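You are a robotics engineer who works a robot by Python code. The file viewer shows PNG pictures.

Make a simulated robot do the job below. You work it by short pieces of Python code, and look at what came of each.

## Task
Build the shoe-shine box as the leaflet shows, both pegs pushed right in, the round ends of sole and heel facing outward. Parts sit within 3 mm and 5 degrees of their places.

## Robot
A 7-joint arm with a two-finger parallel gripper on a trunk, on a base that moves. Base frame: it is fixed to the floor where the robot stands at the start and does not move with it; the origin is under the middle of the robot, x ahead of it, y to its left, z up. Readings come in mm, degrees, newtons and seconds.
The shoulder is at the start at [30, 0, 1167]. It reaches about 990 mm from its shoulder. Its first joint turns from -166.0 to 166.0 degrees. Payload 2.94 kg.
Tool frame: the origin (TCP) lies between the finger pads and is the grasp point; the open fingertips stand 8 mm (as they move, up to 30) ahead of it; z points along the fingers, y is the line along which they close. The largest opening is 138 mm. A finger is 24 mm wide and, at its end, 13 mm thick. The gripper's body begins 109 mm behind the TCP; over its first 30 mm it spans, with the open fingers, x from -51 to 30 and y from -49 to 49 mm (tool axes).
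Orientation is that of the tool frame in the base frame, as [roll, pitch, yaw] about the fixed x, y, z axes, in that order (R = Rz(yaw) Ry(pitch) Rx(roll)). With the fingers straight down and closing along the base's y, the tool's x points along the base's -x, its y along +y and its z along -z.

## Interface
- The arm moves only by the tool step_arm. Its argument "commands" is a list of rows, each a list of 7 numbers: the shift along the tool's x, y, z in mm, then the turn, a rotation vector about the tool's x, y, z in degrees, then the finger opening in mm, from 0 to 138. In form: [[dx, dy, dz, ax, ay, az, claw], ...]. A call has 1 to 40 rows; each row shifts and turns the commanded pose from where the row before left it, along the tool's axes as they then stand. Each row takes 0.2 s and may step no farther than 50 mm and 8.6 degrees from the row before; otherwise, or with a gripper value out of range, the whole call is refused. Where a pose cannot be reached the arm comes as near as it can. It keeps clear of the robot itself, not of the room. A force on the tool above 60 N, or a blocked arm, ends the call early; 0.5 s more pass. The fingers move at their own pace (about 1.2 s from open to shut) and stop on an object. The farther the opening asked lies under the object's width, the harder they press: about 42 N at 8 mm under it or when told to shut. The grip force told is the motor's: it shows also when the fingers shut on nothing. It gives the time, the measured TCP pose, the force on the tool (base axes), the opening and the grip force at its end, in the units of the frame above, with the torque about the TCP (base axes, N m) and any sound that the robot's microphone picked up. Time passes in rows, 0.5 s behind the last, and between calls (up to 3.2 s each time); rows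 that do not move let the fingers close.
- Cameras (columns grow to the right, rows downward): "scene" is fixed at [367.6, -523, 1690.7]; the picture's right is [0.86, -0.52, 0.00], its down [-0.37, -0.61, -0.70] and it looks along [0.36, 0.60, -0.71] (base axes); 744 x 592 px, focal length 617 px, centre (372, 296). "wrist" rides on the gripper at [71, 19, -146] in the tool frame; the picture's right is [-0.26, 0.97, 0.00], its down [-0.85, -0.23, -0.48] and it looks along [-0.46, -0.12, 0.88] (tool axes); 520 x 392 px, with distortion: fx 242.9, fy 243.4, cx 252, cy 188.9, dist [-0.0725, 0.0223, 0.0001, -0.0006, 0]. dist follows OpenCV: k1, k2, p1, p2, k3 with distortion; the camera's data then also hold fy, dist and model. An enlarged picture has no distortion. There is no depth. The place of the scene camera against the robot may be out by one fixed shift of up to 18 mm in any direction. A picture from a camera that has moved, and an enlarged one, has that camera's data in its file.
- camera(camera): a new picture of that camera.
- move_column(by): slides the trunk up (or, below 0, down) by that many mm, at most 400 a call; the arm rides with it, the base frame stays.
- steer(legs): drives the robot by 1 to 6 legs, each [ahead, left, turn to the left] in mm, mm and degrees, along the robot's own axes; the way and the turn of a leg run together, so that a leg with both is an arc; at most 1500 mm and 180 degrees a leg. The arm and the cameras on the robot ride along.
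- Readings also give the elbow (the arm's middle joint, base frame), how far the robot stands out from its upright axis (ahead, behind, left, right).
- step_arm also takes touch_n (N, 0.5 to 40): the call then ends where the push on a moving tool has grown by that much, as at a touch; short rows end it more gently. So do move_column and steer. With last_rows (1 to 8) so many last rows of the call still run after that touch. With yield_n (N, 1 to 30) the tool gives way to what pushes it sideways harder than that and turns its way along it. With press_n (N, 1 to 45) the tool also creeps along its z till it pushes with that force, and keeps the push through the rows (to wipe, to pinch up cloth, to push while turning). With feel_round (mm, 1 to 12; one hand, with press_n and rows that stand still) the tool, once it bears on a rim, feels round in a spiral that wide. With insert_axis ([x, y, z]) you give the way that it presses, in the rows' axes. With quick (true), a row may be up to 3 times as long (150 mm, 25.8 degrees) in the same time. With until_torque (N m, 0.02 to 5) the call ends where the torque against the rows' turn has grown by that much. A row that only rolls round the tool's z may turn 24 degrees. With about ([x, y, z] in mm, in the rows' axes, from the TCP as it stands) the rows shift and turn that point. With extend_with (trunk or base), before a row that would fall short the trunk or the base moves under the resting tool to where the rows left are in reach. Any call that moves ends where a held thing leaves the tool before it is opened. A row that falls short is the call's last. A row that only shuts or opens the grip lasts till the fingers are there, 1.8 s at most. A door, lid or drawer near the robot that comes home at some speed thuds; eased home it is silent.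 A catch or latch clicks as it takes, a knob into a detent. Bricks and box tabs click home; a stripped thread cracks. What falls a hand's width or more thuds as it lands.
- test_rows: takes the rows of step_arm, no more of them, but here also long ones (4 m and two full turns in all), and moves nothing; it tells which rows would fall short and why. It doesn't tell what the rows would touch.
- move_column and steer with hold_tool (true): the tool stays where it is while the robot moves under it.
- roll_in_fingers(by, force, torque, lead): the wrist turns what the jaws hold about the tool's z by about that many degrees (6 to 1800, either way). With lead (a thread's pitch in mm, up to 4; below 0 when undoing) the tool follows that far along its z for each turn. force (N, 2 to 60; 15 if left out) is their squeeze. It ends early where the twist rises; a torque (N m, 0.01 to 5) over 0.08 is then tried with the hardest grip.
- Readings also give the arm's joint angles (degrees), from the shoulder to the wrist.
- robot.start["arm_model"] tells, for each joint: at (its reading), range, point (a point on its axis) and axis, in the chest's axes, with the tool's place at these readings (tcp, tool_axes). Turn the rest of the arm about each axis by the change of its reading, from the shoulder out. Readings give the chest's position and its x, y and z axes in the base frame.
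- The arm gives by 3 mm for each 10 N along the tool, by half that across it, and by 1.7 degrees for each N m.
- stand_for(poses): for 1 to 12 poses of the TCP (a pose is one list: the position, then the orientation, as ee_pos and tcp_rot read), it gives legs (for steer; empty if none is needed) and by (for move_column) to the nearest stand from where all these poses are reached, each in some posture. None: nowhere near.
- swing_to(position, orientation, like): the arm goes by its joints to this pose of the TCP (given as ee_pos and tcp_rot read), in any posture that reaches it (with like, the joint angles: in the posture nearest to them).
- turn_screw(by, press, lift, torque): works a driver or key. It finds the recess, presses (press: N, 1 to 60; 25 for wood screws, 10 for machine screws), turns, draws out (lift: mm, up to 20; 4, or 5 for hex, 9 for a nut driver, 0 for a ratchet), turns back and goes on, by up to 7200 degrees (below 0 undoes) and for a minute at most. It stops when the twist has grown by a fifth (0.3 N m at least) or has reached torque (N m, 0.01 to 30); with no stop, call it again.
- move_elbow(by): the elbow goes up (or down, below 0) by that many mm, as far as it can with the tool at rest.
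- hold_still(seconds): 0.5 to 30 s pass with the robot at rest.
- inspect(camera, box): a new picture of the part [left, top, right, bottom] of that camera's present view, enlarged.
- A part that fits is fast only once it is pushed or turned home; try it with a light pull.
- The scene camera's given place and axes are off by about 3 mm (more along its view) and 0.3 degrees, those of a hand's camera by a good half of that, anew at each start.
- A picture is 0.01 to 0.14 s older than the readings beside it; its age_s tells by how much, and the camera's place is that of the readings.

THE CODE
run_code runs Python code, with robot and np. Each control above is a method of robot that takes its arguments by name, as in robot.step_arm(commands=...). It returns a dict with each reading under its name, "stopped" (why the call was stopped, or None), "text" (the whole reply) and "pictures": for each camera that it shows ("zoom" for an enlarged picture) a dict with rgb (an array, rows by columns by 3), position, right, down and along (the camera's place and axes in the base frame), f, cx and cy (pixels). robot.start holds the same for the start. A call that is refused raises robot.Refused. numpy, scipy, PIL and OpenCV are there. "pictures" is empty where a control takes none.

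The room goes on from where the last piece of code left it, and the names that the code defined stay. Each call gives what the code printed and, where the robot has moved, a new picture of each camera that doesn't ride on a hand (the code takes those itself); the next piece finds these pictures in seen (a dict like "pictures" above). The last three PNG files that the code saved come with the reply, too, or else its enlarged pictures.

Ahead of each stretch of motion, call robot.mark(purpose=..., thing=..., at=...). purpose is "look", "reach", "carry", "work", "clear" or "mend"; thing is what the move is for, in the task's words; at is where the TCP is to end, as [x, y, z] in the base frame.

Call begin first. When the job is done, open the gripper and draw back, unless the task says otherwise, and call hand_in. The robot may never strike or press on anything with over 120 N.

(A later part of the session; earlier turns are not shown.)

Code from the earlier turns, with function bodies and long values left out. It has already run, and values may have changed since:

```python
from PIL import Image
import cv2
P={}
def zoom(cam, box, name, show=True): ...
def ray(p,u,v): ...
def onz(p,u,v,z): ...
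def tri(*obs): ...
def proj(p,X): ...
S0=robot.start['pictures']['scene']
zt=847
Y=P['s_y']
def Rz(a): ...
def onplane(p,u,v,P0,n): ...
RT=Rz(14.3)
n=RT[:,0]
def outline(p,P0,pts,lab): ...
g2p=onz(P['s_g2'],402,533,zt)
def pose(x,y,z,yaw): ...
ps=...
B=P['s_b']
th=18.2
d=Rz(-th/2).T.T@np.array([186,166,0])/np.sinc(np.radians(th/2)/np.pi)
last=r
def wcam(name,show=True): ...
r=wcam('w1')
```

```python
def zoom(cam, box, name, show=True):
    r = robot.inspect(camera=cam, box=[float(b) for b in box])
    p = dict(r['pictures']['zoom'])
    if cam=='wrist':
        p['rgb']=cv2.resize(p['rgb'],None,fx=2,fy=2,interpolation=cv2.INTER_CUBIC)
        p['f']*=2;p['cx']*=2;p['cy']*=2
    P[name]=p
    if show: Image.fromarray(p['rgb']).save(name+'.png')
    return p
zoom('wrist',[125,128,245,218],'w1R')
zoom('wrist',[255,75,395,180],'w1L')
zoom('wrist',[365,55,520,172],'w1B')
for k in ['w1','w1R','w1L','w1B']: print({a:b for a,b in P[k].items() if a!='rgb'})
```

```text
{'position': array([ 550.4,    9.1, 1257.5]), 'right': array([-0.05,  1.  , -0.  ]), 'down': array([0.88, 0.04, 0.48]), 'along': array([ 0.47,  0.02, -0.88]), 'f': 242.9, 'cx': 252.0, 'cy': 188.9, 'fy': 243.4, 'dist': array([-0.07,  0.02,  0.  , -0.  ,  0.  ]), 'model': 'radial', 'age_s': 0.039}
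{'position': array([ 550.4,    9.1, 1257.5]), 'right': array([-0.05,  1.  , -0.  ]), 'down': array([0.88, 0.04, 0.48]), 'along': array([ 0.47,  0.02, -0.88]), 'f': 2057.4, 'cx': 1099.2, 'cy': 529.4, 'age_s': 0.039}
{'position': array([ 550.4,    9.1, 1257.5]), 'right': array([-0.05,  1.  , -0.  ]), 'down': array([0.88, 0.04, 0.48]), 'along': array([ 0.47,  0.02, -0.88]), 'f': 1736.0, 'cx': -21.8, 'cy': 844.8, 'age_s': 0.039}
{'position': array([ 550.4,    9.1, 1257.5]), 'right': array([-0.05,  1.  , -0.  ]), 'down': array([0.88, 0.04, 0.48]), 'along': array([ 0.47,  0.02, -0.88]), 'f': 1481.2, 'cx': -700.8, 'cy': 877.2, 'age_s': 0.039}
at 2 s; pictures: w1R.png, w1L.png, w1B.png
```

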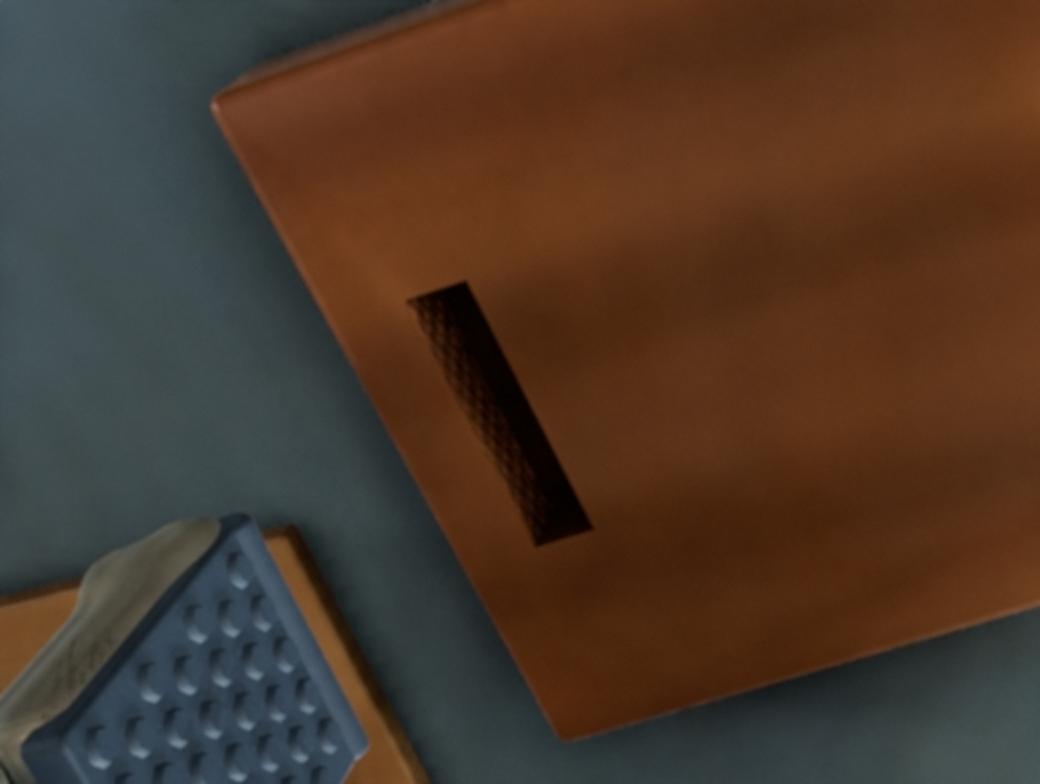

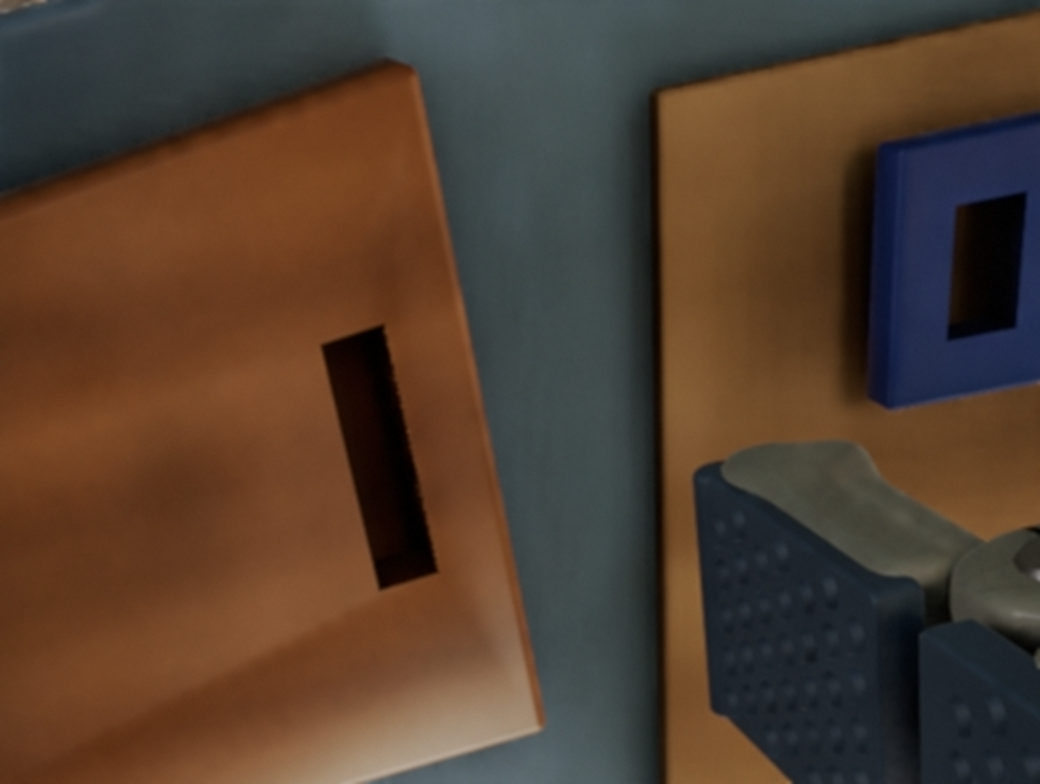

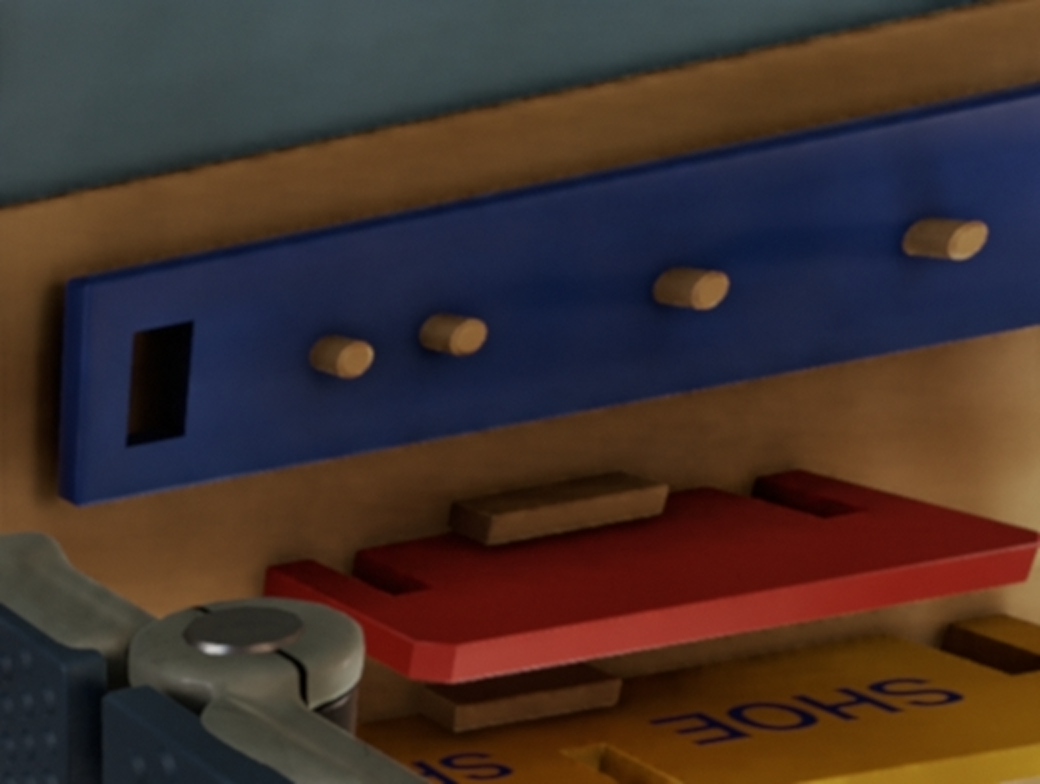

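```python
from scipy import ndimage as ndi
from scipy.optimize import least_squares
from scipy.spatial.transform import Rotation as Rot
def sm(p):
    if '_sm' not in p: p['_sm']=ndi.gaussian_filter(p['rgb'].astype(float),(1,1,0))
    return p['_sm']
def samp(im,xy):
    return np.stack([ndi.map_coordinates(im[...,c],[xy[...,1]-.5,xy[...,0]-.5],order=1,mode='nearest') for c in range(3)],-1)
def edgepts(p,a,b,w=5,n=15,m=0.15):
    a=np.array(a,float);b=np.array(b,float);t=(b-a)/np.linalg.norm(b-a);nn=np.array([-t[1],t[0]])
    s=np.arange(-w,w+.01,.25);out=[]
    for f in np.linspace(m,1-m,n):
        c=a+(b-a)*f
        v=sum(samp(sm(p),c+k*t+s[:,None]*nn) for k in(-1,0,1))/3
        g=ndi.gaussian_filter1d(np.linalg.norm(np.gradient(v,axis=0),axis=1),2.5)
        i=np.argmax(g); out.append(c+s[i]*nn)
    return np.array(out)
def fitline(pts):
    w=np.ones(len(pts))
    for _ in range(5):
        c=(pts*w[:,None]).sum(0)/w.sum();u,s,vt=np.linalg.svd((pts-c)*np.sqrt(w)[:,None]);nn=vt[1]
        r=(pts-c)@nn;w=1/(1+(r/.5)**2)
    return np.r_[nn,-nn@c]
def refpoly(p,pts,w=5):
    L=[fitline(edgepts(p,pts[i],pts[(i+1)%len(pts)],w)) for i in range(len(pts))]
    out=[]
    for i in range(len(pts)):
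        x=np.cross(L[i-1],L[i]);out.append(x[:2]/x[2])
    return np.array(out)
OBS=[]  # (point name, picture, camera group, uv)
def addpoly(nm,pic,grp,pts,w=5):
    q=refpoly(P[pic],pts,w);print(nm,pic,np.abs(q-np.array(pts)).max().round(1))
    for i,uv in enumerate(q): OBS.append((nm+str(i),pic,grp,uv))
# order: lowx lowy, lowx highy, highx highy, highx lowy
addpoly('R','s_base','S',[(546,436),(519,420),(593,330),(619,346)],4)
addpoly('L','s_base','S',[(156,190),(135,177),(213,103),(234,116)],4)
addpoly('bR','s_b','S',[(535,492),(508,468),(579,422),(606,445)],4)
addpoly('R','w0a','w0',[(117,240),(132,234),(155,273),(141,279)],3)
addpoly('R','w1R','w1',[(407,301),(466,281),(594,529),(536,547)])
addpoly('L','w1L','w1',[(322,345),(384,324),(438,572),(379,590)])
addpoly('bR','w1L','w1',[(955,206),(1027,193),(1016,327),(947,340)])
for i,(a,b) in enumerate([((475,368),(355,359)),((425,328),(468,337)),((327,247),(710,290)),((228,168),(968,241))]):
    OBS.append(('pin%d'%i,'s_b','S',np.array(a,float)));OBS.append(('pin%d'%i,'w1B','w1',np.array(b,float)))
names=sorted(set(o[0] for o in OBS))
for nme in names:
    print(nme,tri(*[(P[o[1]],*o[3]) for o in OBS if o[0]==nme]))
```

```text
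R s_base 0.7
L s_base 0.9
bR s_b 1.2
R w0a 1.7
R w1R 5.5
L w1L 1.2
bR w1L 1.2
L0 (array([631.14,  86.87, 875.07]), [0.81, 0.81])
L1 (array([626.24,  99.75, 874.7 ]), [0.85, 0.85])
L2 (array([682.17, 121.64, 873.94]), [1.43, 1.43])
L3 (array([686.72, 108.61, 874.92]), [1.34, 1.34])
R0 (array([ 715.96, -124.47,  869.28]), [1.83, 0.81, 1.29])
R1 (array([ 710.79, -111.38,  869.5 ]), [1.85, 1.35, 1.32])
R2 (array([767.21, -89.53, 868.82]), [2.44, 1.64, 1.38])
R3 (array([ 773.24, -101.75,  867.04]), [2.28, 1.14, 1.87])
bR0 (array([594.24, 209.43, 885.93]), [0.12, 0.12])
bR1 (array([590.62, 222.39, 886.87]), [0.0, 0.0])
bR2 (array([617.14, 227.87, 888.64]), [0.38, 0.38])
bR3 (array([621.02, 215.36, 887.01]), [0.58, 0.58])
pin0 (array([595.49, 253.33, 902.04]), [0.02, 0.02])
pin1 (array([589.09, 276.61, 903.18]), [0.39, 0.39])
pin2 (array([576.37, 325.72, 904.62]), [0.81, 0.81])
pin3 (array([564.02, 384.32, 898.76]), [1.39, 1.39])
at 2 s; pictures: none, as the robot has not moved
```

```python
CAM_T=np.array([71,19,-146.])
def Rtool(r): return Rot.from_euler('xyz',r['tcp_rot'],degrees=True).as_matrix()
def Rcam(p): return np.stack([p['right'],p['down'],p['along']],1)
RC=Rtool(last).T@Rcam(P['w1']);print(RC, Rtool(last).T@(P['w1']['position']-last['ee_pos']))
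print(Rtool(robot.start).T@Rcam(P['w0a']), Rtool(robot.start).T@(P['w0a']['position']-robot.start['ee_pos']))
CAL={'S':np.zeros(6),'M':np.zeros(6)}
def corr(p,grp,C=None):
    C=CAL if C is None else C
    q=dict(p);R=Rcam(p);t=np.array(p['position'],float)
    if grp=='S':
        R=Rot.from_rotvec(C['S'][3:],degrees=True).as_matrix()@R;t=t+C['S'][:3]
    else:
        t=t+R@C['M'][:3];R=R@Rot.from_rotvec(C['M'][3:],degrees=True).as_matrix()
        if grp in C:
            t=t+C[grp][:3];R=Rot.from_rotvec(C[grp][3:],degrees=True).as_matrix()@R
    q['position']=t;q['right'],q['down'],q['along']=R.T
    return q
LEVEL=[['R0','R1','R2','R3','L0','L1','L2','L3'],['bR0','bR1','bR2','bR3'],['pin0','pin1','pin2','pin3']]
EXTRA=[]
def bundle(verbose=True):
    global CAL,PTS
    names=sorted(set(o[0] for o in OBS));grps=['S','M']+sorted(set(o[2] for o in OBS)-{'S'})
    X0=[tri(*[(corr(P[o[1]],o[2]),*o[3]) for o in OBS if o[0]==nme])[0] for nme in names]
    sig=np.array([[10,10,10,.25,.25,.25],[1.5,1.5,2,.15,.15,.15]]+[[.4,.4,.4,.07,.07,.07]]*(len(grps)-2))
    def un(x): return {g:x[6*i:6*i+6] for i,g in enumerate(grps)},{nme:x[6*len(grps)+3*i:][:3] for i,nme in enumerate(names)}
    def f(x):
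        C,X=un(x);cc={};res=[]
        for nme,pic,g,uv in OBS:
            if pic not in cc: cc[pic]=corr(P[pic],g,C)
            res+=list((proj(cc[pic],X[nme])[0]-uv)/1.2)
        for L in LEVEL:
            z=np.array([X[k][2] for k in L]);res+=list((z-z.mean())/.1)
        for e in EXTRA: res+=list(np.atleast_1d(e(C,X)))
        return np.r_[res,x[:6*len(grps)]/sig.ravel()]
    s=least_squares(f,np.r_[np.concatenate([CAL.get(g,np.zeros(6)) for g in grps]),np.concatenate(X0)],loss='soft_l1',f_scale=2)
    CAL,PTS=un(s.x);sd=np.sqrt(np.diag(np.linalg.inv(s.jac.T@s.jac)));Cs,Xs=un(sd)
    print('rms',np.sqrt(np.mean(s.fun[:2*len(OBS)]**2)), [(o[0],o[1]) for o,e in zip(OBS,np.linalg.norm(s.fun[:2*len(OBS)].reshape(-1,2),axis=1)) if e>3])
    for g in grps: print(g,CAL[g],Cs[g])
    if verbose:
        for k in names: print(k,PTS[k],Xs[k])
bundle()
zoom('scene',[240,170,420,325],'s_hand')
```

```text
[[-0.26 -0.85 -0.46]
 [ 0.97 -0.23 -0.13]
 [ 0.   -0.47  0.88]] [  71.33   19.41 -144.19]
[[-0.26 -0.85 -0.46]
 [ 0.96 -0.23 -0.13]
 [ 0.   -0.47  0.88]] [  70.85   20.   -145.12]
rms 0.4236423686467619 []
S [ 0.1  -0.99 -5.29  0.03  0.03  0.07] [4.1  3.51 4.3  0.18 0.21 0.15]
M [-0.31 -0.12 -0.35 -0.   -0.01 -0.07] [1.46 1.47 1.98 0.14 0.12 0.11]
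w0 [-0.07  0.05 -0.04  0.01  0.02  0.02] [0.4  0.4  0.4  0.07 0.07 0.07]
w1 [ 0.07 -0.05  0.05 -0.01 -0.02 -0.01] [0.4  0.4  0.4  0.07 0.07 0.07]
L0 [631.81  87.91 867.85] [2.07 1.73 2.79]
L1 [626.72 100.91 867.84] [2.06 1.74 2.79]
L2 [682.8  122.84 867.84] [2.21 1.81 2.79]
L3 [687.83 109.93 867.85] [2.22 1.8  2.79]
R0 [ 715.46 -125.54  867.85] [2.33 1.93 2.79]
R1 [ 710.32 -112.16  867.86] [2.31 1.89 2.79]
R2 [766.45 -90.24 867.85] [2.5  1.9  2.79]
R3 [ 771.18 -102.17  867.82] [2.52 1.94 2.79]
bR0 [595.33 215.3  874.02] [2.04 2.05 3.16]
bR1 [591.81 229.19 874.02] [2.04 2.11 3.16]
bR2 [619.29 236.17 874.03] [2.1  2.14 3.16]
bR3 [622.83 222.2  874.02] [2.11 2.09 3.16]
pin0 [597.31 263.46 886.44] [2.07 2.54 3.52]
pin1 [590.98 288.36 886.45] [2.07 2.67 3.52]
pin2 [578.02 340.5  886.45] [2.07 2.98 3.52]
pin3 [564.53 394.49 886.44] [2.09 3.33 3.52]
at 2 s; pictures: s_hand.png
```

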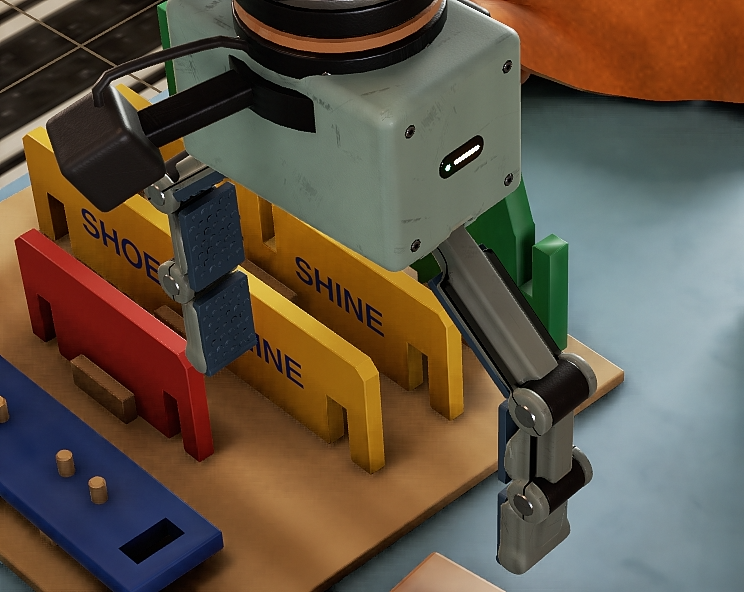

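```python
zoom('wrist',[30,180,200,308],'w1f1')
zoom('wrist',[340,115,510,243],'w1f2')
```

```text
at 2 s; pictures: w1f1.png, w1f2.png
```

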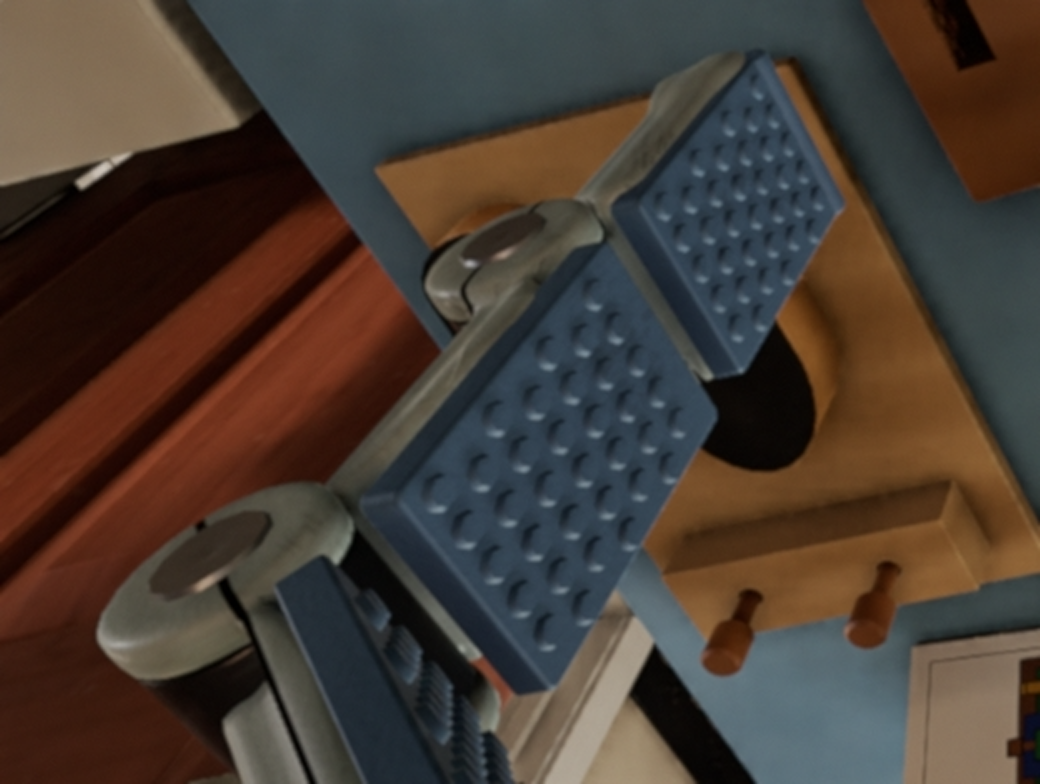

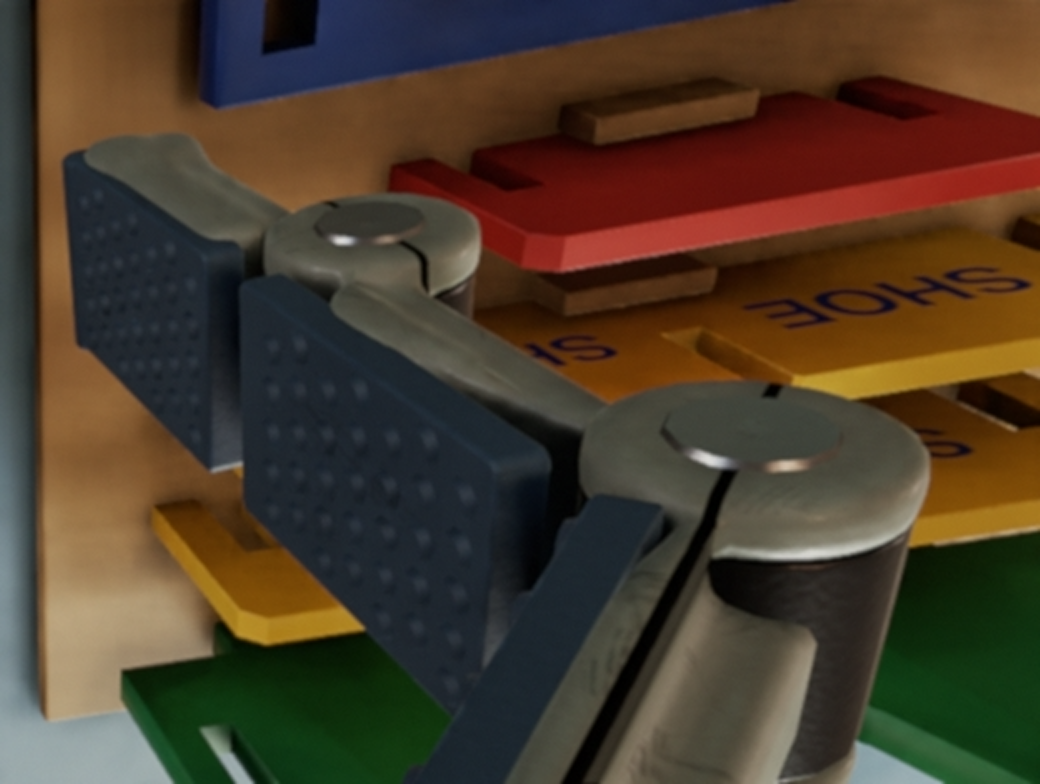

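```python
def add(nme,*obs):
    for pic,g,u,v in obs: OBS.append((nme,pic,g,np.array([u,v],float)))
add('cBm',('s_hand','S',524,414),('w1f1','w1',209,552))
add('cSm',('s_hand','S',524,504),('w1f1','w1',502,238))
add('cBp',('s_hand','S',154,195),('w1f2','w1',755,428))
add('cSp',('s_hand','S',168,285),('w1f2','w1',371,220))
add('pegA',('s_peg','S',280,125),('w1f1','w1',864,634))
add('pegB',('s_peg','S',535,265),('w1f1','w1',719,662))
add('g2c',('s_g2','S',487,551),('w1f2','w1',121,671))
add('redc',('s_y','S',290,402),('w1B','w1',457,644))
add('y2c',('s_y','S',642,347),('w1f2','w1',268,616))
add('y1c',('s_y','S',288,247),('w1f2','w1',790,376))
Rt1=Rtool(last);T1=np.array(last['ee_pos'])
def e1(C,X):
    t={k:Rt1.T@(X[k]-T1) for k in ['cBm','cSm','cBp','cSp']}
    o=[]
    for a,b in (('cBm','cBp'),('cSm','cSp')):
        o+=[(t[a][0]-t[b][0])/.5,(t[a][1]+t[b][1])/1.2,(t[a][2]-t[b][2])/.5]
    return o
EXTRA=[e1]
bundle()
for k in ['cBm','cSm','cBp','cSp']: print(k,Rt1.T@(PTS[k]-T1))
for pic,y,pts in (('w1f1',-69.1,[(765,52),(845,207),(635,200),(742,372)]),('w1f2',69.1,[(65,160),(77,345),(205,252),(210,468)])):
    for uv in pts: print(pic,uv,Rt1.T@(onplane(corr(P[pic],'w1'),*uv,T1+Rt1[:,1]*y,Rt1[:,1])-T1))
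```

```text
rms 0.4323863133569923 []
S [ 0.94 -1.14 -7.3   0.16  0.1   0.05] [2.38 2.62 3.19 0.12 0.13 0.11]
M [ 0.57 -0.43 -0.74  0.01 -0.02 -0.04] [0.75 1.44 1.98 0.12 0.12 0.09]
w0 [-0.09  0.08 -0.06  0.01  0.03  0.03] [0.4  0.4  0.4  0.07 0.07 0.07]
w1 [ 0.07 -0.01  0.07 -0.01 -0.03 -0.02] [0.4  0.39 0.4  0.07 0.07 0.07]
L0 [631.33  88.73 868.18] [1.9  1.02 2.78]
L1 [626.25 101.73 868.17] [1.89 1.06 2.78]
L2 [682.32 123.61 868.17] [2.04 1.16 2.78]
L3 [687.33 110.7  868.18] [2.05 1.12 2.78]
R0 [ 714.77 -124.7   868.19] [2.15 1.05 2.78]
R1 [ 709.64 -111.33  868.19] [2.13 1.02 2.78]
R2 [765.75 -89.45 868.18] [2.31 1.01 2.78]
R3 [ 770.48 -101.39  868.15] [2.33 1.05 2.78]
bR0 [594.91 215.86 874.8 ] [1.86 1.54 3.01]
bR1 [591.4  229.74 874.8 ] [1.86 1.6  3.01]
bR2 [618.84 236.68 874.8 ] [1.92 1.64 3.01]
bR3 [622.37 222.73 874.8 ] [1.93 1.58 3.01]
cBm [ 635.88  -71.16 1184.16] [1.77 0.72 2.03]
cBp [ 584.16   87.59 1184.32] [1.63 1.01 2.07]
cSm [ 635.93  -70.52 1144.  ] [1.77 0.7  2.1 ]
cSp [ 584.66   86.85 1144.19] [1.64 0.96 2.15]
g2c [836.22 242.43 870.6 ] [2.8  2.04 3.46]
pegA [ 993.46 -146.37  904.71] [3.15 1.35 2.89]
pegB [1012.1  -203.11  904.74] [3.23 1.53 2.89]
pin0 [596.83 263.59 887.69] [1.88 1.95 3.18]
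pin1 [590.55 288.45 887.69] [1.87 2.09 3.18]
pin2 [577.66 340.48 887.7 ] [1.86 2.38 3.19]
pin3 [564.25 394.38 887.69] [1.87 2.7  3.19]
redc [655.76 291.82 918.99] [2.24 3.35 4.24]
y1c [685.66 353.76 934.37] [3.76 8.36 7.94]
y2c [779.07 253.34 917.94] [2.62 2.21 3.39]
cBm [ 14.97 -83.46 -70.94]
cSm [ 14.79 -82.94 -30.77]
cBp [ 15.09  83.5  -70.8 ]
cSp [ 14.92  82.57 -30.67]
w1f1 (765, 52) [ 13.27 -69.1    5.09]
w1f1 (845, 207) [-10.16 -69.1    4.67]
w1f1 (635, 200) [ 14.56 -69.1  -28.95]
w1f1 (742, 372) [ -8.77 -69.1  -28.77]
w1f2 (65, 160) [13.08 69.1   5.52]
w1f2 (77, 345) [-10.74  69.1    6.31]
w1f2 (205, 252) [ 15.03  69.1  -29.45]
w1f2 (210, 468) [ -7.88  69.1  -29.22]
at 2 s; pictures: none, as the robot has not moved
```

```python
def Rdown(yaw): return Rot.from_euler('xyz',[180,0,yaw],degrees=True).as_matrix()
def cur(): return np.array(last['ee_pos'],float),Rtool(last)
def to_rows(poses,start=None):
    p0,R0=cur() if start is None else start;rows=[]
    for p,R,g in poses:
        rows.append([*map(float,R0.T@(p-p0)),*map(float,Rot.from_matrix(R0.T@R).as_rotvec(degrees=True)),float(g)]);p0,R0=p,R
    return rows
def path(wps,g,v=42,w=7.8,blend=25,g0=None,acc=2.5,start=None):
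    """wps: list of (pos,R); corner-blended, eased"""
    p0,R0=cur() if start is None else start
    ps=[p0];qs=[Rot.from_matrix(R0).as_quat()];ds=0.02
    for p,R in wps:
        p=np.array(p,float);rv=Rot.from_matrix(R0.T@R).as_rotvec()
        n=max(2,int(np.ceil(max(np.linalg.norm(p-p0)/v,np.degrees(np.linalg.norm(rv))/w)/ds)))
        for s in np.arange(1,n+1)/n:
            ps.append(p0+(p-p0)*s);q=Rot.from_matrix(R0@Rot.from_rotvec(rv*s).as_matrix()).as_quat()
            qs.append(q if q@qs[-1]>0 else -q)
        p0,R0=p,R
    A=np.c_[np.array(ps),np.array(qs)];k=min(int(blend/v/ds),len(A)//2-1)
    if k>0 and len(wps)>1:
        A=ndi.uniform_filter1d(np.pad(A,((k,k),(0,0)),mode='reflect',reflect_type='odd'),2*k+1,axis=0)[k:-k]
    L=(len(A)-1)*ds;N=int(np.ceil(L+min(acc,max(1,L))))
    t=(np.arange(N)+.5);a=max(N-L,1e-6);sp=np.minimum(1,np.minimum(t,N-t)/a);s=np.cumsum(sp)/sp.sum()
    out=[]
    for i,si in enumerate(s):
        x=si*(len(A)-1);j=min(int(x),len(A)-2);r_=A[j]+(A[j+1]-A[j])*(x-j)
        out.append((r_[:3],Rot.from_quat(r_[3:]).as_matrix(),g))
    return out
def brief(r):
    print({k:r[k] for k in ('stopped','ee_pos','tcp_rot','contact_force','torque','finger_gap','grip_force','joint angles') if k in r},{k:v for k,v in r.items() if k not in robot.start})
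def run(rows,**kw):
    global last
    for i in range(0,len(rows),40):
        r=robot.step_arm(commands=rows[i:i+40],**kw);last=r;brief(r)
        if r['stopped']: break
    return r
def go(wps,g,kw={},**k): return run(to_rows(path(wps,g,**k)),**kw)
rows=to_rows(path([([825.4,312,1080],Rdown(104.3))],46))
print(len(rows),robot.test_rows(commands=rows)['text'])
robot.mark(purpose='reach',thing='first green end',at=[825.4,312,1015])
r=run(rows);print(r['text'])
wcam('w2');R2=last
```

```text
15 every row is in reach
{'stopped': None, 'ee_pos': [827.3, 313.2, 1080.2], 'tcp_rot': [-179.7, 0.1, 104.2], 'contact_force': [-0.2, 0.1, -0.2], 'torque': [0.0, 0.05, 0.01], 'finger_gap': 46.0, 'grip_force': 0.0, 'joint angles': [4.5, 45.6, -1.5, 57.1, 1.0, 77.6, 88.0]} {"joints allow a turn about the tool's z of": [90.0, -280.0]}
time_s: 6.1
ee_pos: [827.3, 313.2, 1080.2]
tcp_rot: [-179.7, 0.1, 104.2]
contact_force: [-0.2, 0.1, -0.2]
torque: [0.0, 0.05, 0.01]
finger_gap: 46.0
grip_force: 0.0
joint angles: [4.5, 45.6, -1.5, 57.1, 1.0, 77.6, 88.0]
elbow: [484.9, 238.6, 1393.3]
joints allow a turn about the tool's z of: [90.0, -280.0]
trunk travel left (down, up): [-387.0, 67.0]
robot x, y, heading: [186.1, 161.0, 17.9]
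stands out: [706.0, 283.0, 283.0, 283.0]
chest position: [183.9, 163.0, 1167.0]
chest axes: [[0.9509, 0.3095, 0.0], [-0.3095, 0.9509, 0.0001], [0.0, -0.0001, 1.0]]
at 6 s; pictures: scene, w2.png
```

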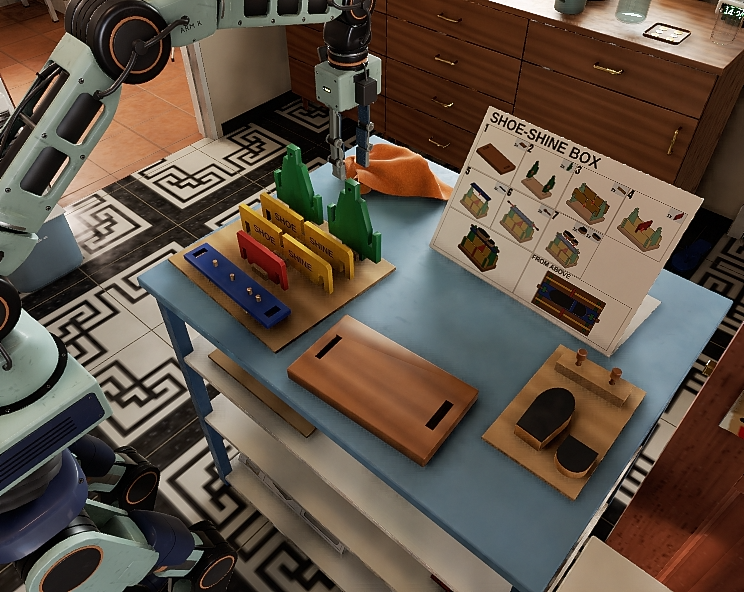

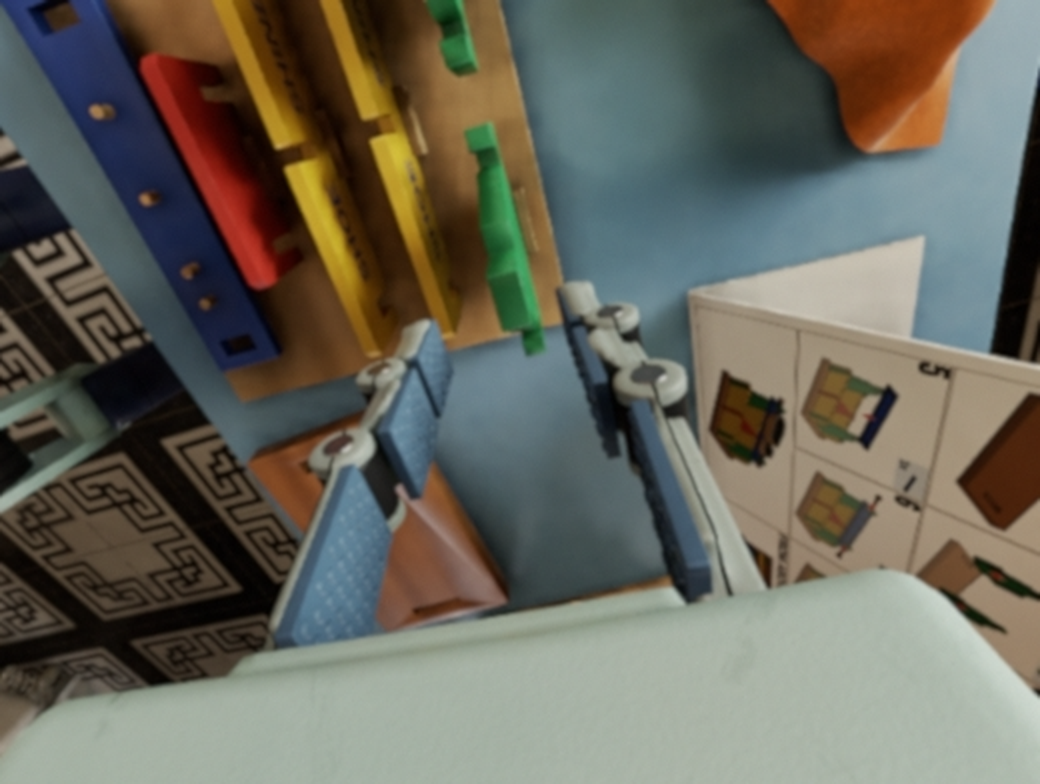

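```python
zoom('wrist',[165,50,345,186],'w2g')
zoom('wrist',[20,70,200,206],'w2b')
zoom('wrist',[0,0,180,136],'w2c')
```

```text
at 6 s; pictures: w2g.png, w2b.png, w2c.png
```

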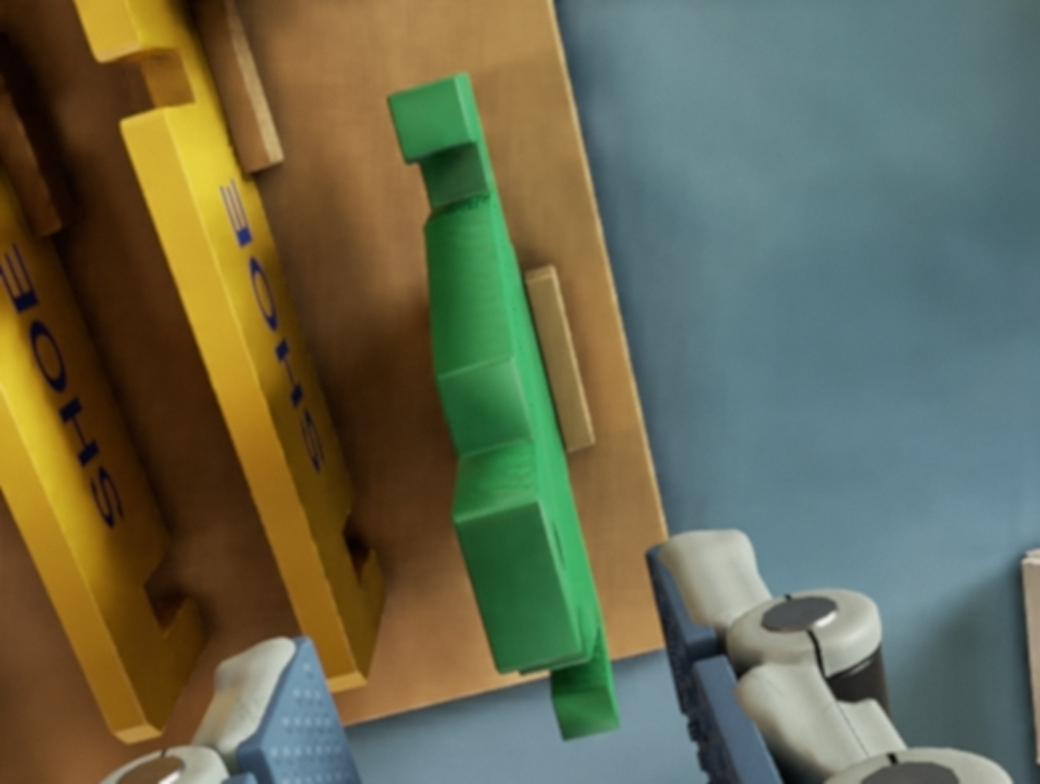

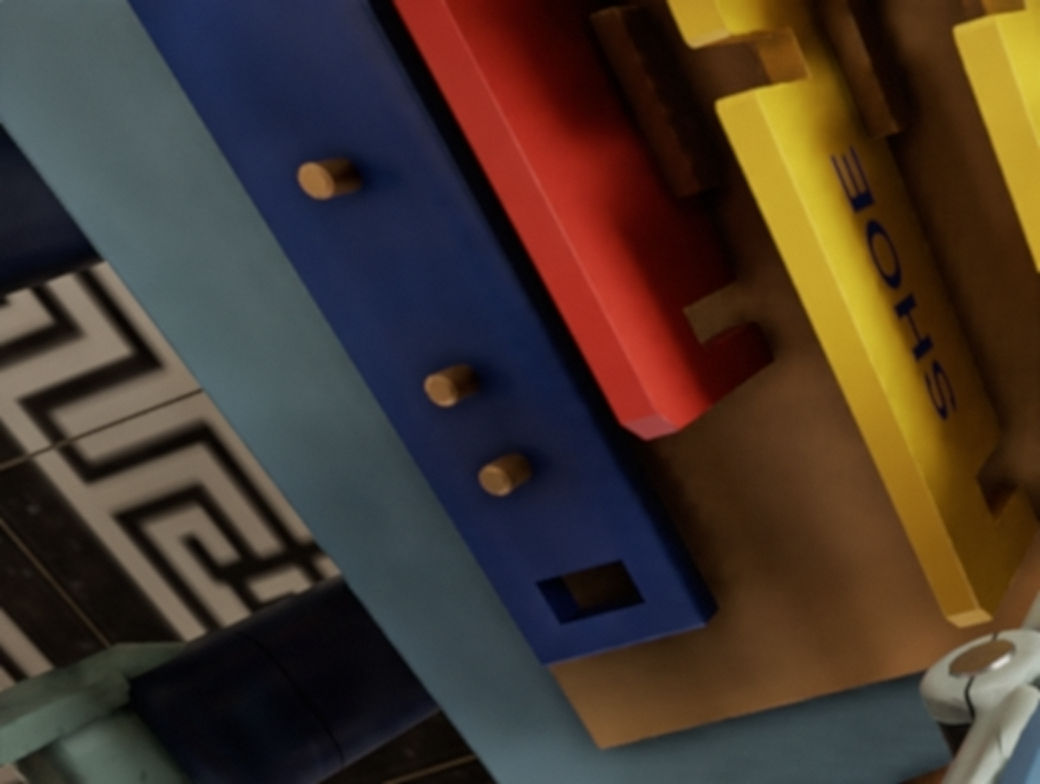

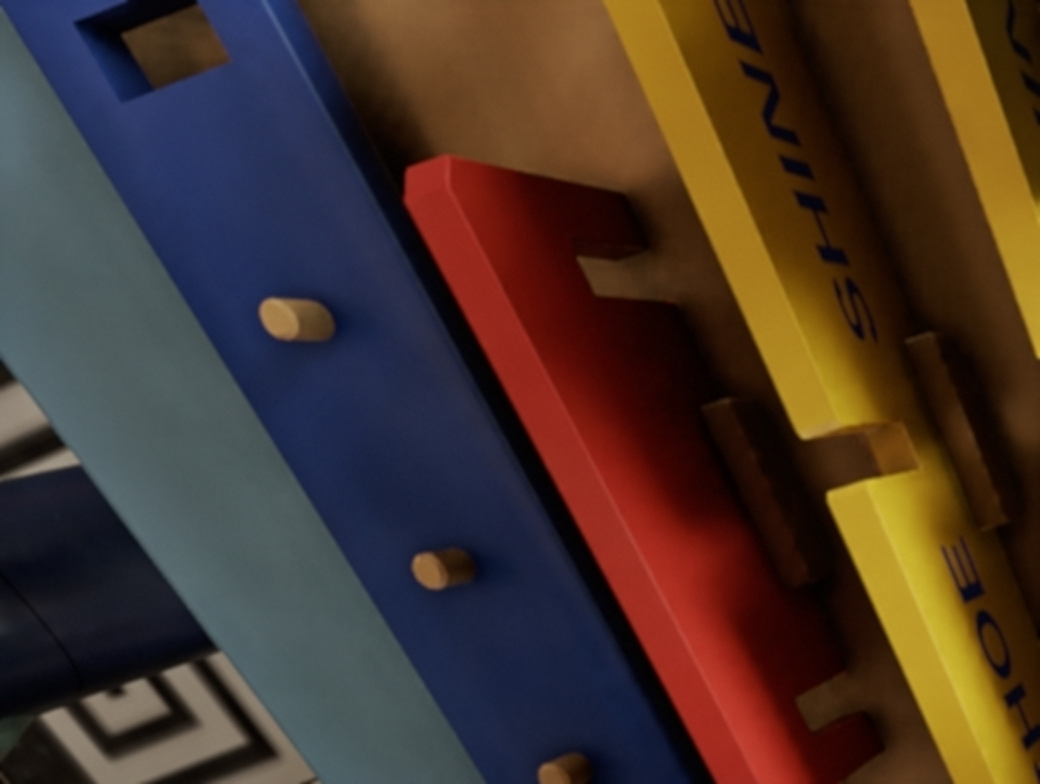

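```python
addpoly('bR','w2b','w2',[(561,625),(535,581),(621,560),(645,603)])
add('pin0',('w2b','w2',494,480));add('pin1',('w2b','w2',441,390));add('pin2',('w2b','w2',315,181));add('pin3',('w2c','w2',279,319))
add('redc',('w2b','w2',623,424))
add('redd',('w2c','w2',405,204),('s_y','S',77,242))
addpoly('gt','w2g','w2',[(498,672),(454,521),(538,500),(581,653)],3)
addpoly('gt','s_g2','S',[(359,85),(299,51),(332,34),(392,68)],3)
addpoly('ge','w2g','w2',[(406,164),(388,97),(455,75),(474,141)],3)
addpoly('ge','s_g2','S',[(216,213),(192,199),(222,182),(246,197)],3)
add('gf0',('w2g','w2',563,740),('s_g2','S',488,388));add('gf3',('w2g','w2',620,728),('s_g2','S',518,369))
add('y2n',('w2g','w2',120,123),('s_y','S',418,195));add('y1n',('w2b','w2',715,104),('s_y','S',307,260));add('y1c',('w2c','w2',803,437))
q=refpoly(P['s_b'],[(119,148),(98,128),(167,91),(190,110)],3)
add('bL0',('w2c','w2',121,101),('s_b','S',*q[0]));add('bL1',('w2c','w2',74,23),('s_b','S',*q[1]))
bundle()
for k in PTS:
    if k[0] in 'gyrbp': print(k,RT.T@PTS[k])
```

```text
bR w2b 1.3
gt w2g 3.9
gt s_g2 4.4
ge w2g 3.4
ge s_g2 2.4
rms 0.5157898189802357 []
S [ 1.86 -2.07 -6.24  0.16  0.1   0.08] [2.   2.07 2.69 0.07 0.12 0.08]
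M [ 0.81  0.4   0.11  0.02  0.01 -0.04] [0.62 1.17 1.75 0.11 0.07 0.08]
w0 [-0.12  0.05 -0.1   0.    0.05  0.03] [0.4  0.39 0.4  0.07 0.06 0.07]
w1 [ 0.1   0.03  0.22  0.   -0.05  0.  ] [0.39 0.37 0.39 0.06 0.07 0.06]
w2 [ 0.01 -0.06 -0.11  0.01 -0.01 -0.02] [0.38 0.39 0.38 0.07 0.07 0.06]
L0 [632.73  89.63 866.79] [0.94 0.56 2.26]
L1 [627.62 102.68 866.79] [0.95 0.57 2.26]
L2 [683.86 124.67 866.78] [0.88 0.61 2.26]
L3 [688.89 111.72 866.79] [0.87 0.58 2.26]
R0 [ 716.51 -124.37  866.8 ] [0.88 0.71 2.26]
R1 [ 711.37 -110.97  866.8 ] [0.88 0.68 2.26]
R2 [767.63 -89.   866.8 ] [0.87 0.64 2.26]
R3 [ 772.38 -100.96  866.76] [0.88 0.68 2.26]
bL0 [540.23 440.16 873.81] [1.29 1.34 2.19]
bL1 [536.77 453.79 873.54] [1.29 1.38 2.18]
bR0 [596.05 216.96 873.81] [1.   0.75 2.17]
bR1 [592.55 230.87 873.81] [1.02 0.79 2.17]
bR2 [620.02 237.77 873.83] [0.96 0.79 2.17]
bR3 [623.52 223.85 873.82] [0.95 0.76 2.17]
cBm [ 637.22  -70.84 1183.81] [0.96 0.62 1.92]
cBp [ 585.37   88.22 1183.96] [0.97 0.7  1.97]
cSm [ 637.29  -70.19 1143.56] [0.93 0.6  1.96]
cSp [ 585.86   87.48 1143.76] [0.95 0.62 2.01]
g2c [838.3  244.1  869.03] [1.39 1.55 2.97]
ge0 [807.49 368.31 938.13] [0.74 1.   2.17]
ge1 [804.56 379.38 937.73] [0.75 1.03 2.18]
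ge2 [817.35 382.47 937.83] [0.75 1.04 2.19]
ge3 [820.32 371.81 937.77] [0.73 1.01 2.19]
gf0 [838.49 244.62 937.23] [0.65 0.76 2.14]
gf3 [851.68 247.62 937.3 ] [0.65 0.77 2.14]
gt0 [ 824.77  298.99 1024.68] [0.64 0.82 2.01]
gt1 [ 818.5   323.66 1024.18] [0.66 0.86 2.02]
gt2 [ 831.29  327.   1024.54] [0.65 0.87 2.03]
gt3 [ 837.8   302.41 1024.66] [0.64 0.83 2.02]
pegA [ 996.05 -145.97  903.4 ] [1.2  0.87 2.51]
pegB [1014.8  -202.85  903.4 ] [1.26 1.01 2.53]
pin0 [598.24 266.28 884.87] [1.01 0.85 2.13]
pin1 [591.99 291.34 884.86] [1.04 0.91 2.12]
pin2 [578.88 343.7  884.87] [1.09 1.05 2.12]
pin3 [565.4  397.95 884.87] [1.16 1.2  2.12]
redc [656.8  292.08 919.15] [0.89 0.86 2.09]
redd [625.81 415.62 919.52] [1.06 1.18 2.11]
y1c [693.46 372.97 917.58] [0.88 1.04 2.12]
y1n [695.99 361.84 918.83] [0.89 1.01 2.14]
y2c [780.98 255.03 916.52] [1.42 1.75 2.94]
y2n [749.34 375.26 918.87] [0.82 1.03 2.18]
bL0 [632.21 293.09 873.81]
bL1 [632.23 307.15 873.54]
bR0 [631.17  63.01 873.81]
bR1 [631.21  77.35 873.81]
bR2 [659.54  77.26 873.83]
bR3 [659.49  62.9  873.82]
g2c [872.62  29.48 869.03]
ge0 [873.44 157.45 938.13]
ge1 [873.33 168.91 937.73]
ge2 [886.5  168.73 937.83]
ge3 [886.74 157.68 937.77]
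gf0 [872.93  29.93 937.23]
gf3 [886.46  29.59 937.3 ]
gt0 [ 873.07   86.01 1024.68]
gt1 [ 873.09  111.46 1024.18]
gt2 [ 886.31  111.54 1024.54]
gt3 [ 886.53   86.11 1024.66]
pegA [ 929.13 -387.47  903.4 ]
pegB [ 933.26 -447.22  903.4 ]
pin0 [645.48 110.27 884.87]
pin1 [645.61 136.09 884.86]
pin2 [645.83 190.07 884.87]
pin3 [646.18 245.97 884.87]
redc [708.59 120.81 919.15]
redd [709.08 248.17 919.52]
y1c [764.09 190.13 917.58]
y1n [763.8  178.71 918.83]
y2c [819.77  54.22 916.52]
y2n [818.81 178.54 918.87]
at 6 s; pictures: none, as the robot has not moved
```

```python
G2=RT@np.array([879.8,99.2,1006])
r=go([(G2,Rdown(104.3))],34,v=30)
r=run([[0,0,0,0,0,0,0]])
print(r['text'])
zoom('wrist',[165,50,345,186],'w3g')
zoom('scene',[285,140,435,275],'s3')
```

```text
{'stopped': None, 'ee_pos': [827.0, 312.7, 1006.6], 'tcp_rot': [179.8, 0.1, 104.1], 'contact_force': [-0.9, 0.5, -0.6], 'torque': [0.0, 0.0, 0.0], 'finger_gap': 34.3, 'grip_force': 0.0, 'joint angles': [4.3, 48.4, -1.8, 64.2, 1.4, 67.1, 87.8]} {"joints allow a turn about the tool's z of": [100.0, -290.0]}
{'stopped': None, 'ee_pos': [827.2, 312.7, 1006.2], 'tcp_rot': [179.8, 0.1, 104.1], 'contact_force': [0.0, 0.1, 0.3], 'torque': [-0.02, 0.05, 0.0], 'finger_gap': 14.0, 'grip_force': 41.7, 'joint angles': [4.3, 48.4, -1.8, 64.2, 1.4, 67.1, 87.8]} {'mean force': [0.02, -0.18, -0.22], "joints allow a turn about the tool's z of": [100.0, -290.0]}
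time_s: 8.4
ee_pos: [827.2, 312.7, 1006.2]
tcp_rot: [179.8, 0.1, 104.1]
contact_force: [0.0, 0.1, 0.3]
mean force: [0.02, -0.18, -0.22]
torque: [-0.02, 0.05, 0.0]
finger_gap: 14.0
grip_force: 41.7
joint angles: [4.3, 48.4, -1.8, 64.2, 1.4, 67.1, 87.8]
elbow: [495.9, 241.5, 1379.4]
joints allow a turn about the tool's z of: [100.0, -290.0]
trunk travel left (down, up): [-387.0, 67.0]
robot x, y, heading: [186.0, 161.0, 17.9]
stands out: [706.0, 283.0, 283.0, 283.0]
chest position: [183.9, 163.1, 1167.0]
chest axes: [[0.9509, 0.3095, 0.0], [-0.3095, 0.9509, 0.0], [0.0, 0.0, 1.0]]
at 8 s; pictures: scene, w3g.png, s3.png
```

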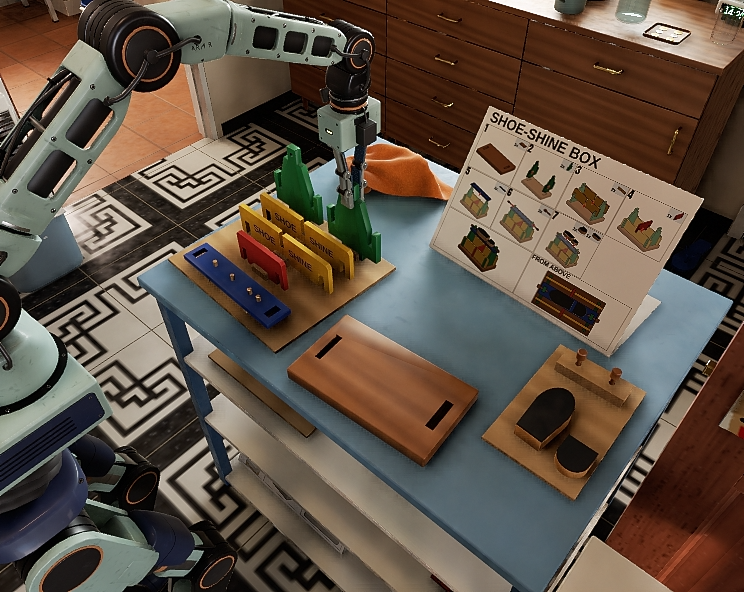

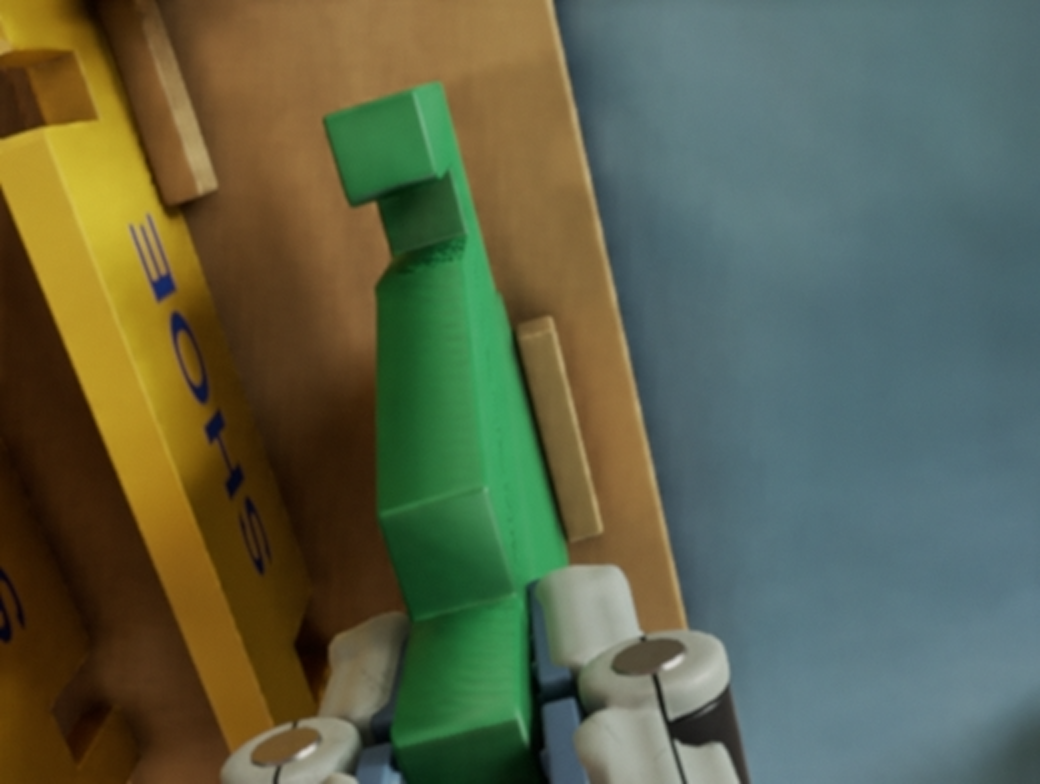

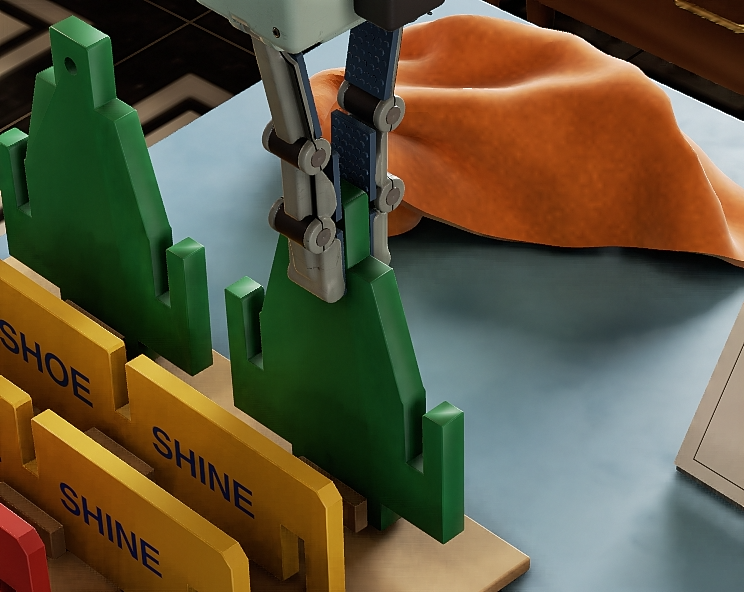

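```python
R3=last
Sc=corr(S0,'S')
print('leaflet foot',onz(Sc,431,245,845),onz(Sc,610,357,845))
p0,R0=cur()
tgt=np.array([742.07,-106.7,1032])-0.5*Rdown(201.4)[:,0]
poses=path([(p0+[0,0,88],R0),(np.r_[tgt[:2],1075],Rdown(201.4)),(tgt,Rdown(201.4))],0,v=36,blend=25)
rows=to_rows(poses);print(len(rows),robot.test_rows(commands=rows)['text'])
robot.mark(purpose='carry',thing='first green end',at=[742.5,-106.5,1006])
r=run(rows)
wcam('w4');R4=last
zoom('scene',[350,290,540,450],'s4')
```

```text
leaflet foot [980.41 257.9  845.  ] [1075.57 -150.82  845.  ]
19 every row is in reach
{'stopped': None, 'ee_pos': [745.1, -106.6, 1030.9], 'tcp_rot': [-179.7, -0.2, -158.6], 'contact_force': [0.5, -0.3, -1.1], 'torque': [0.0, -0.04, -0.03], 'finger_gap': 14.0, 'grip_force': 41.6, 'joint angles': [54.4, 42.9, 15.1, 71.2, -11.4, 67.2, -42.2]} {"joints allow a turn about the tool's z of": [240.0, -150.0]}
at 13 s; pictures: scene, w4.png, s4.png
```

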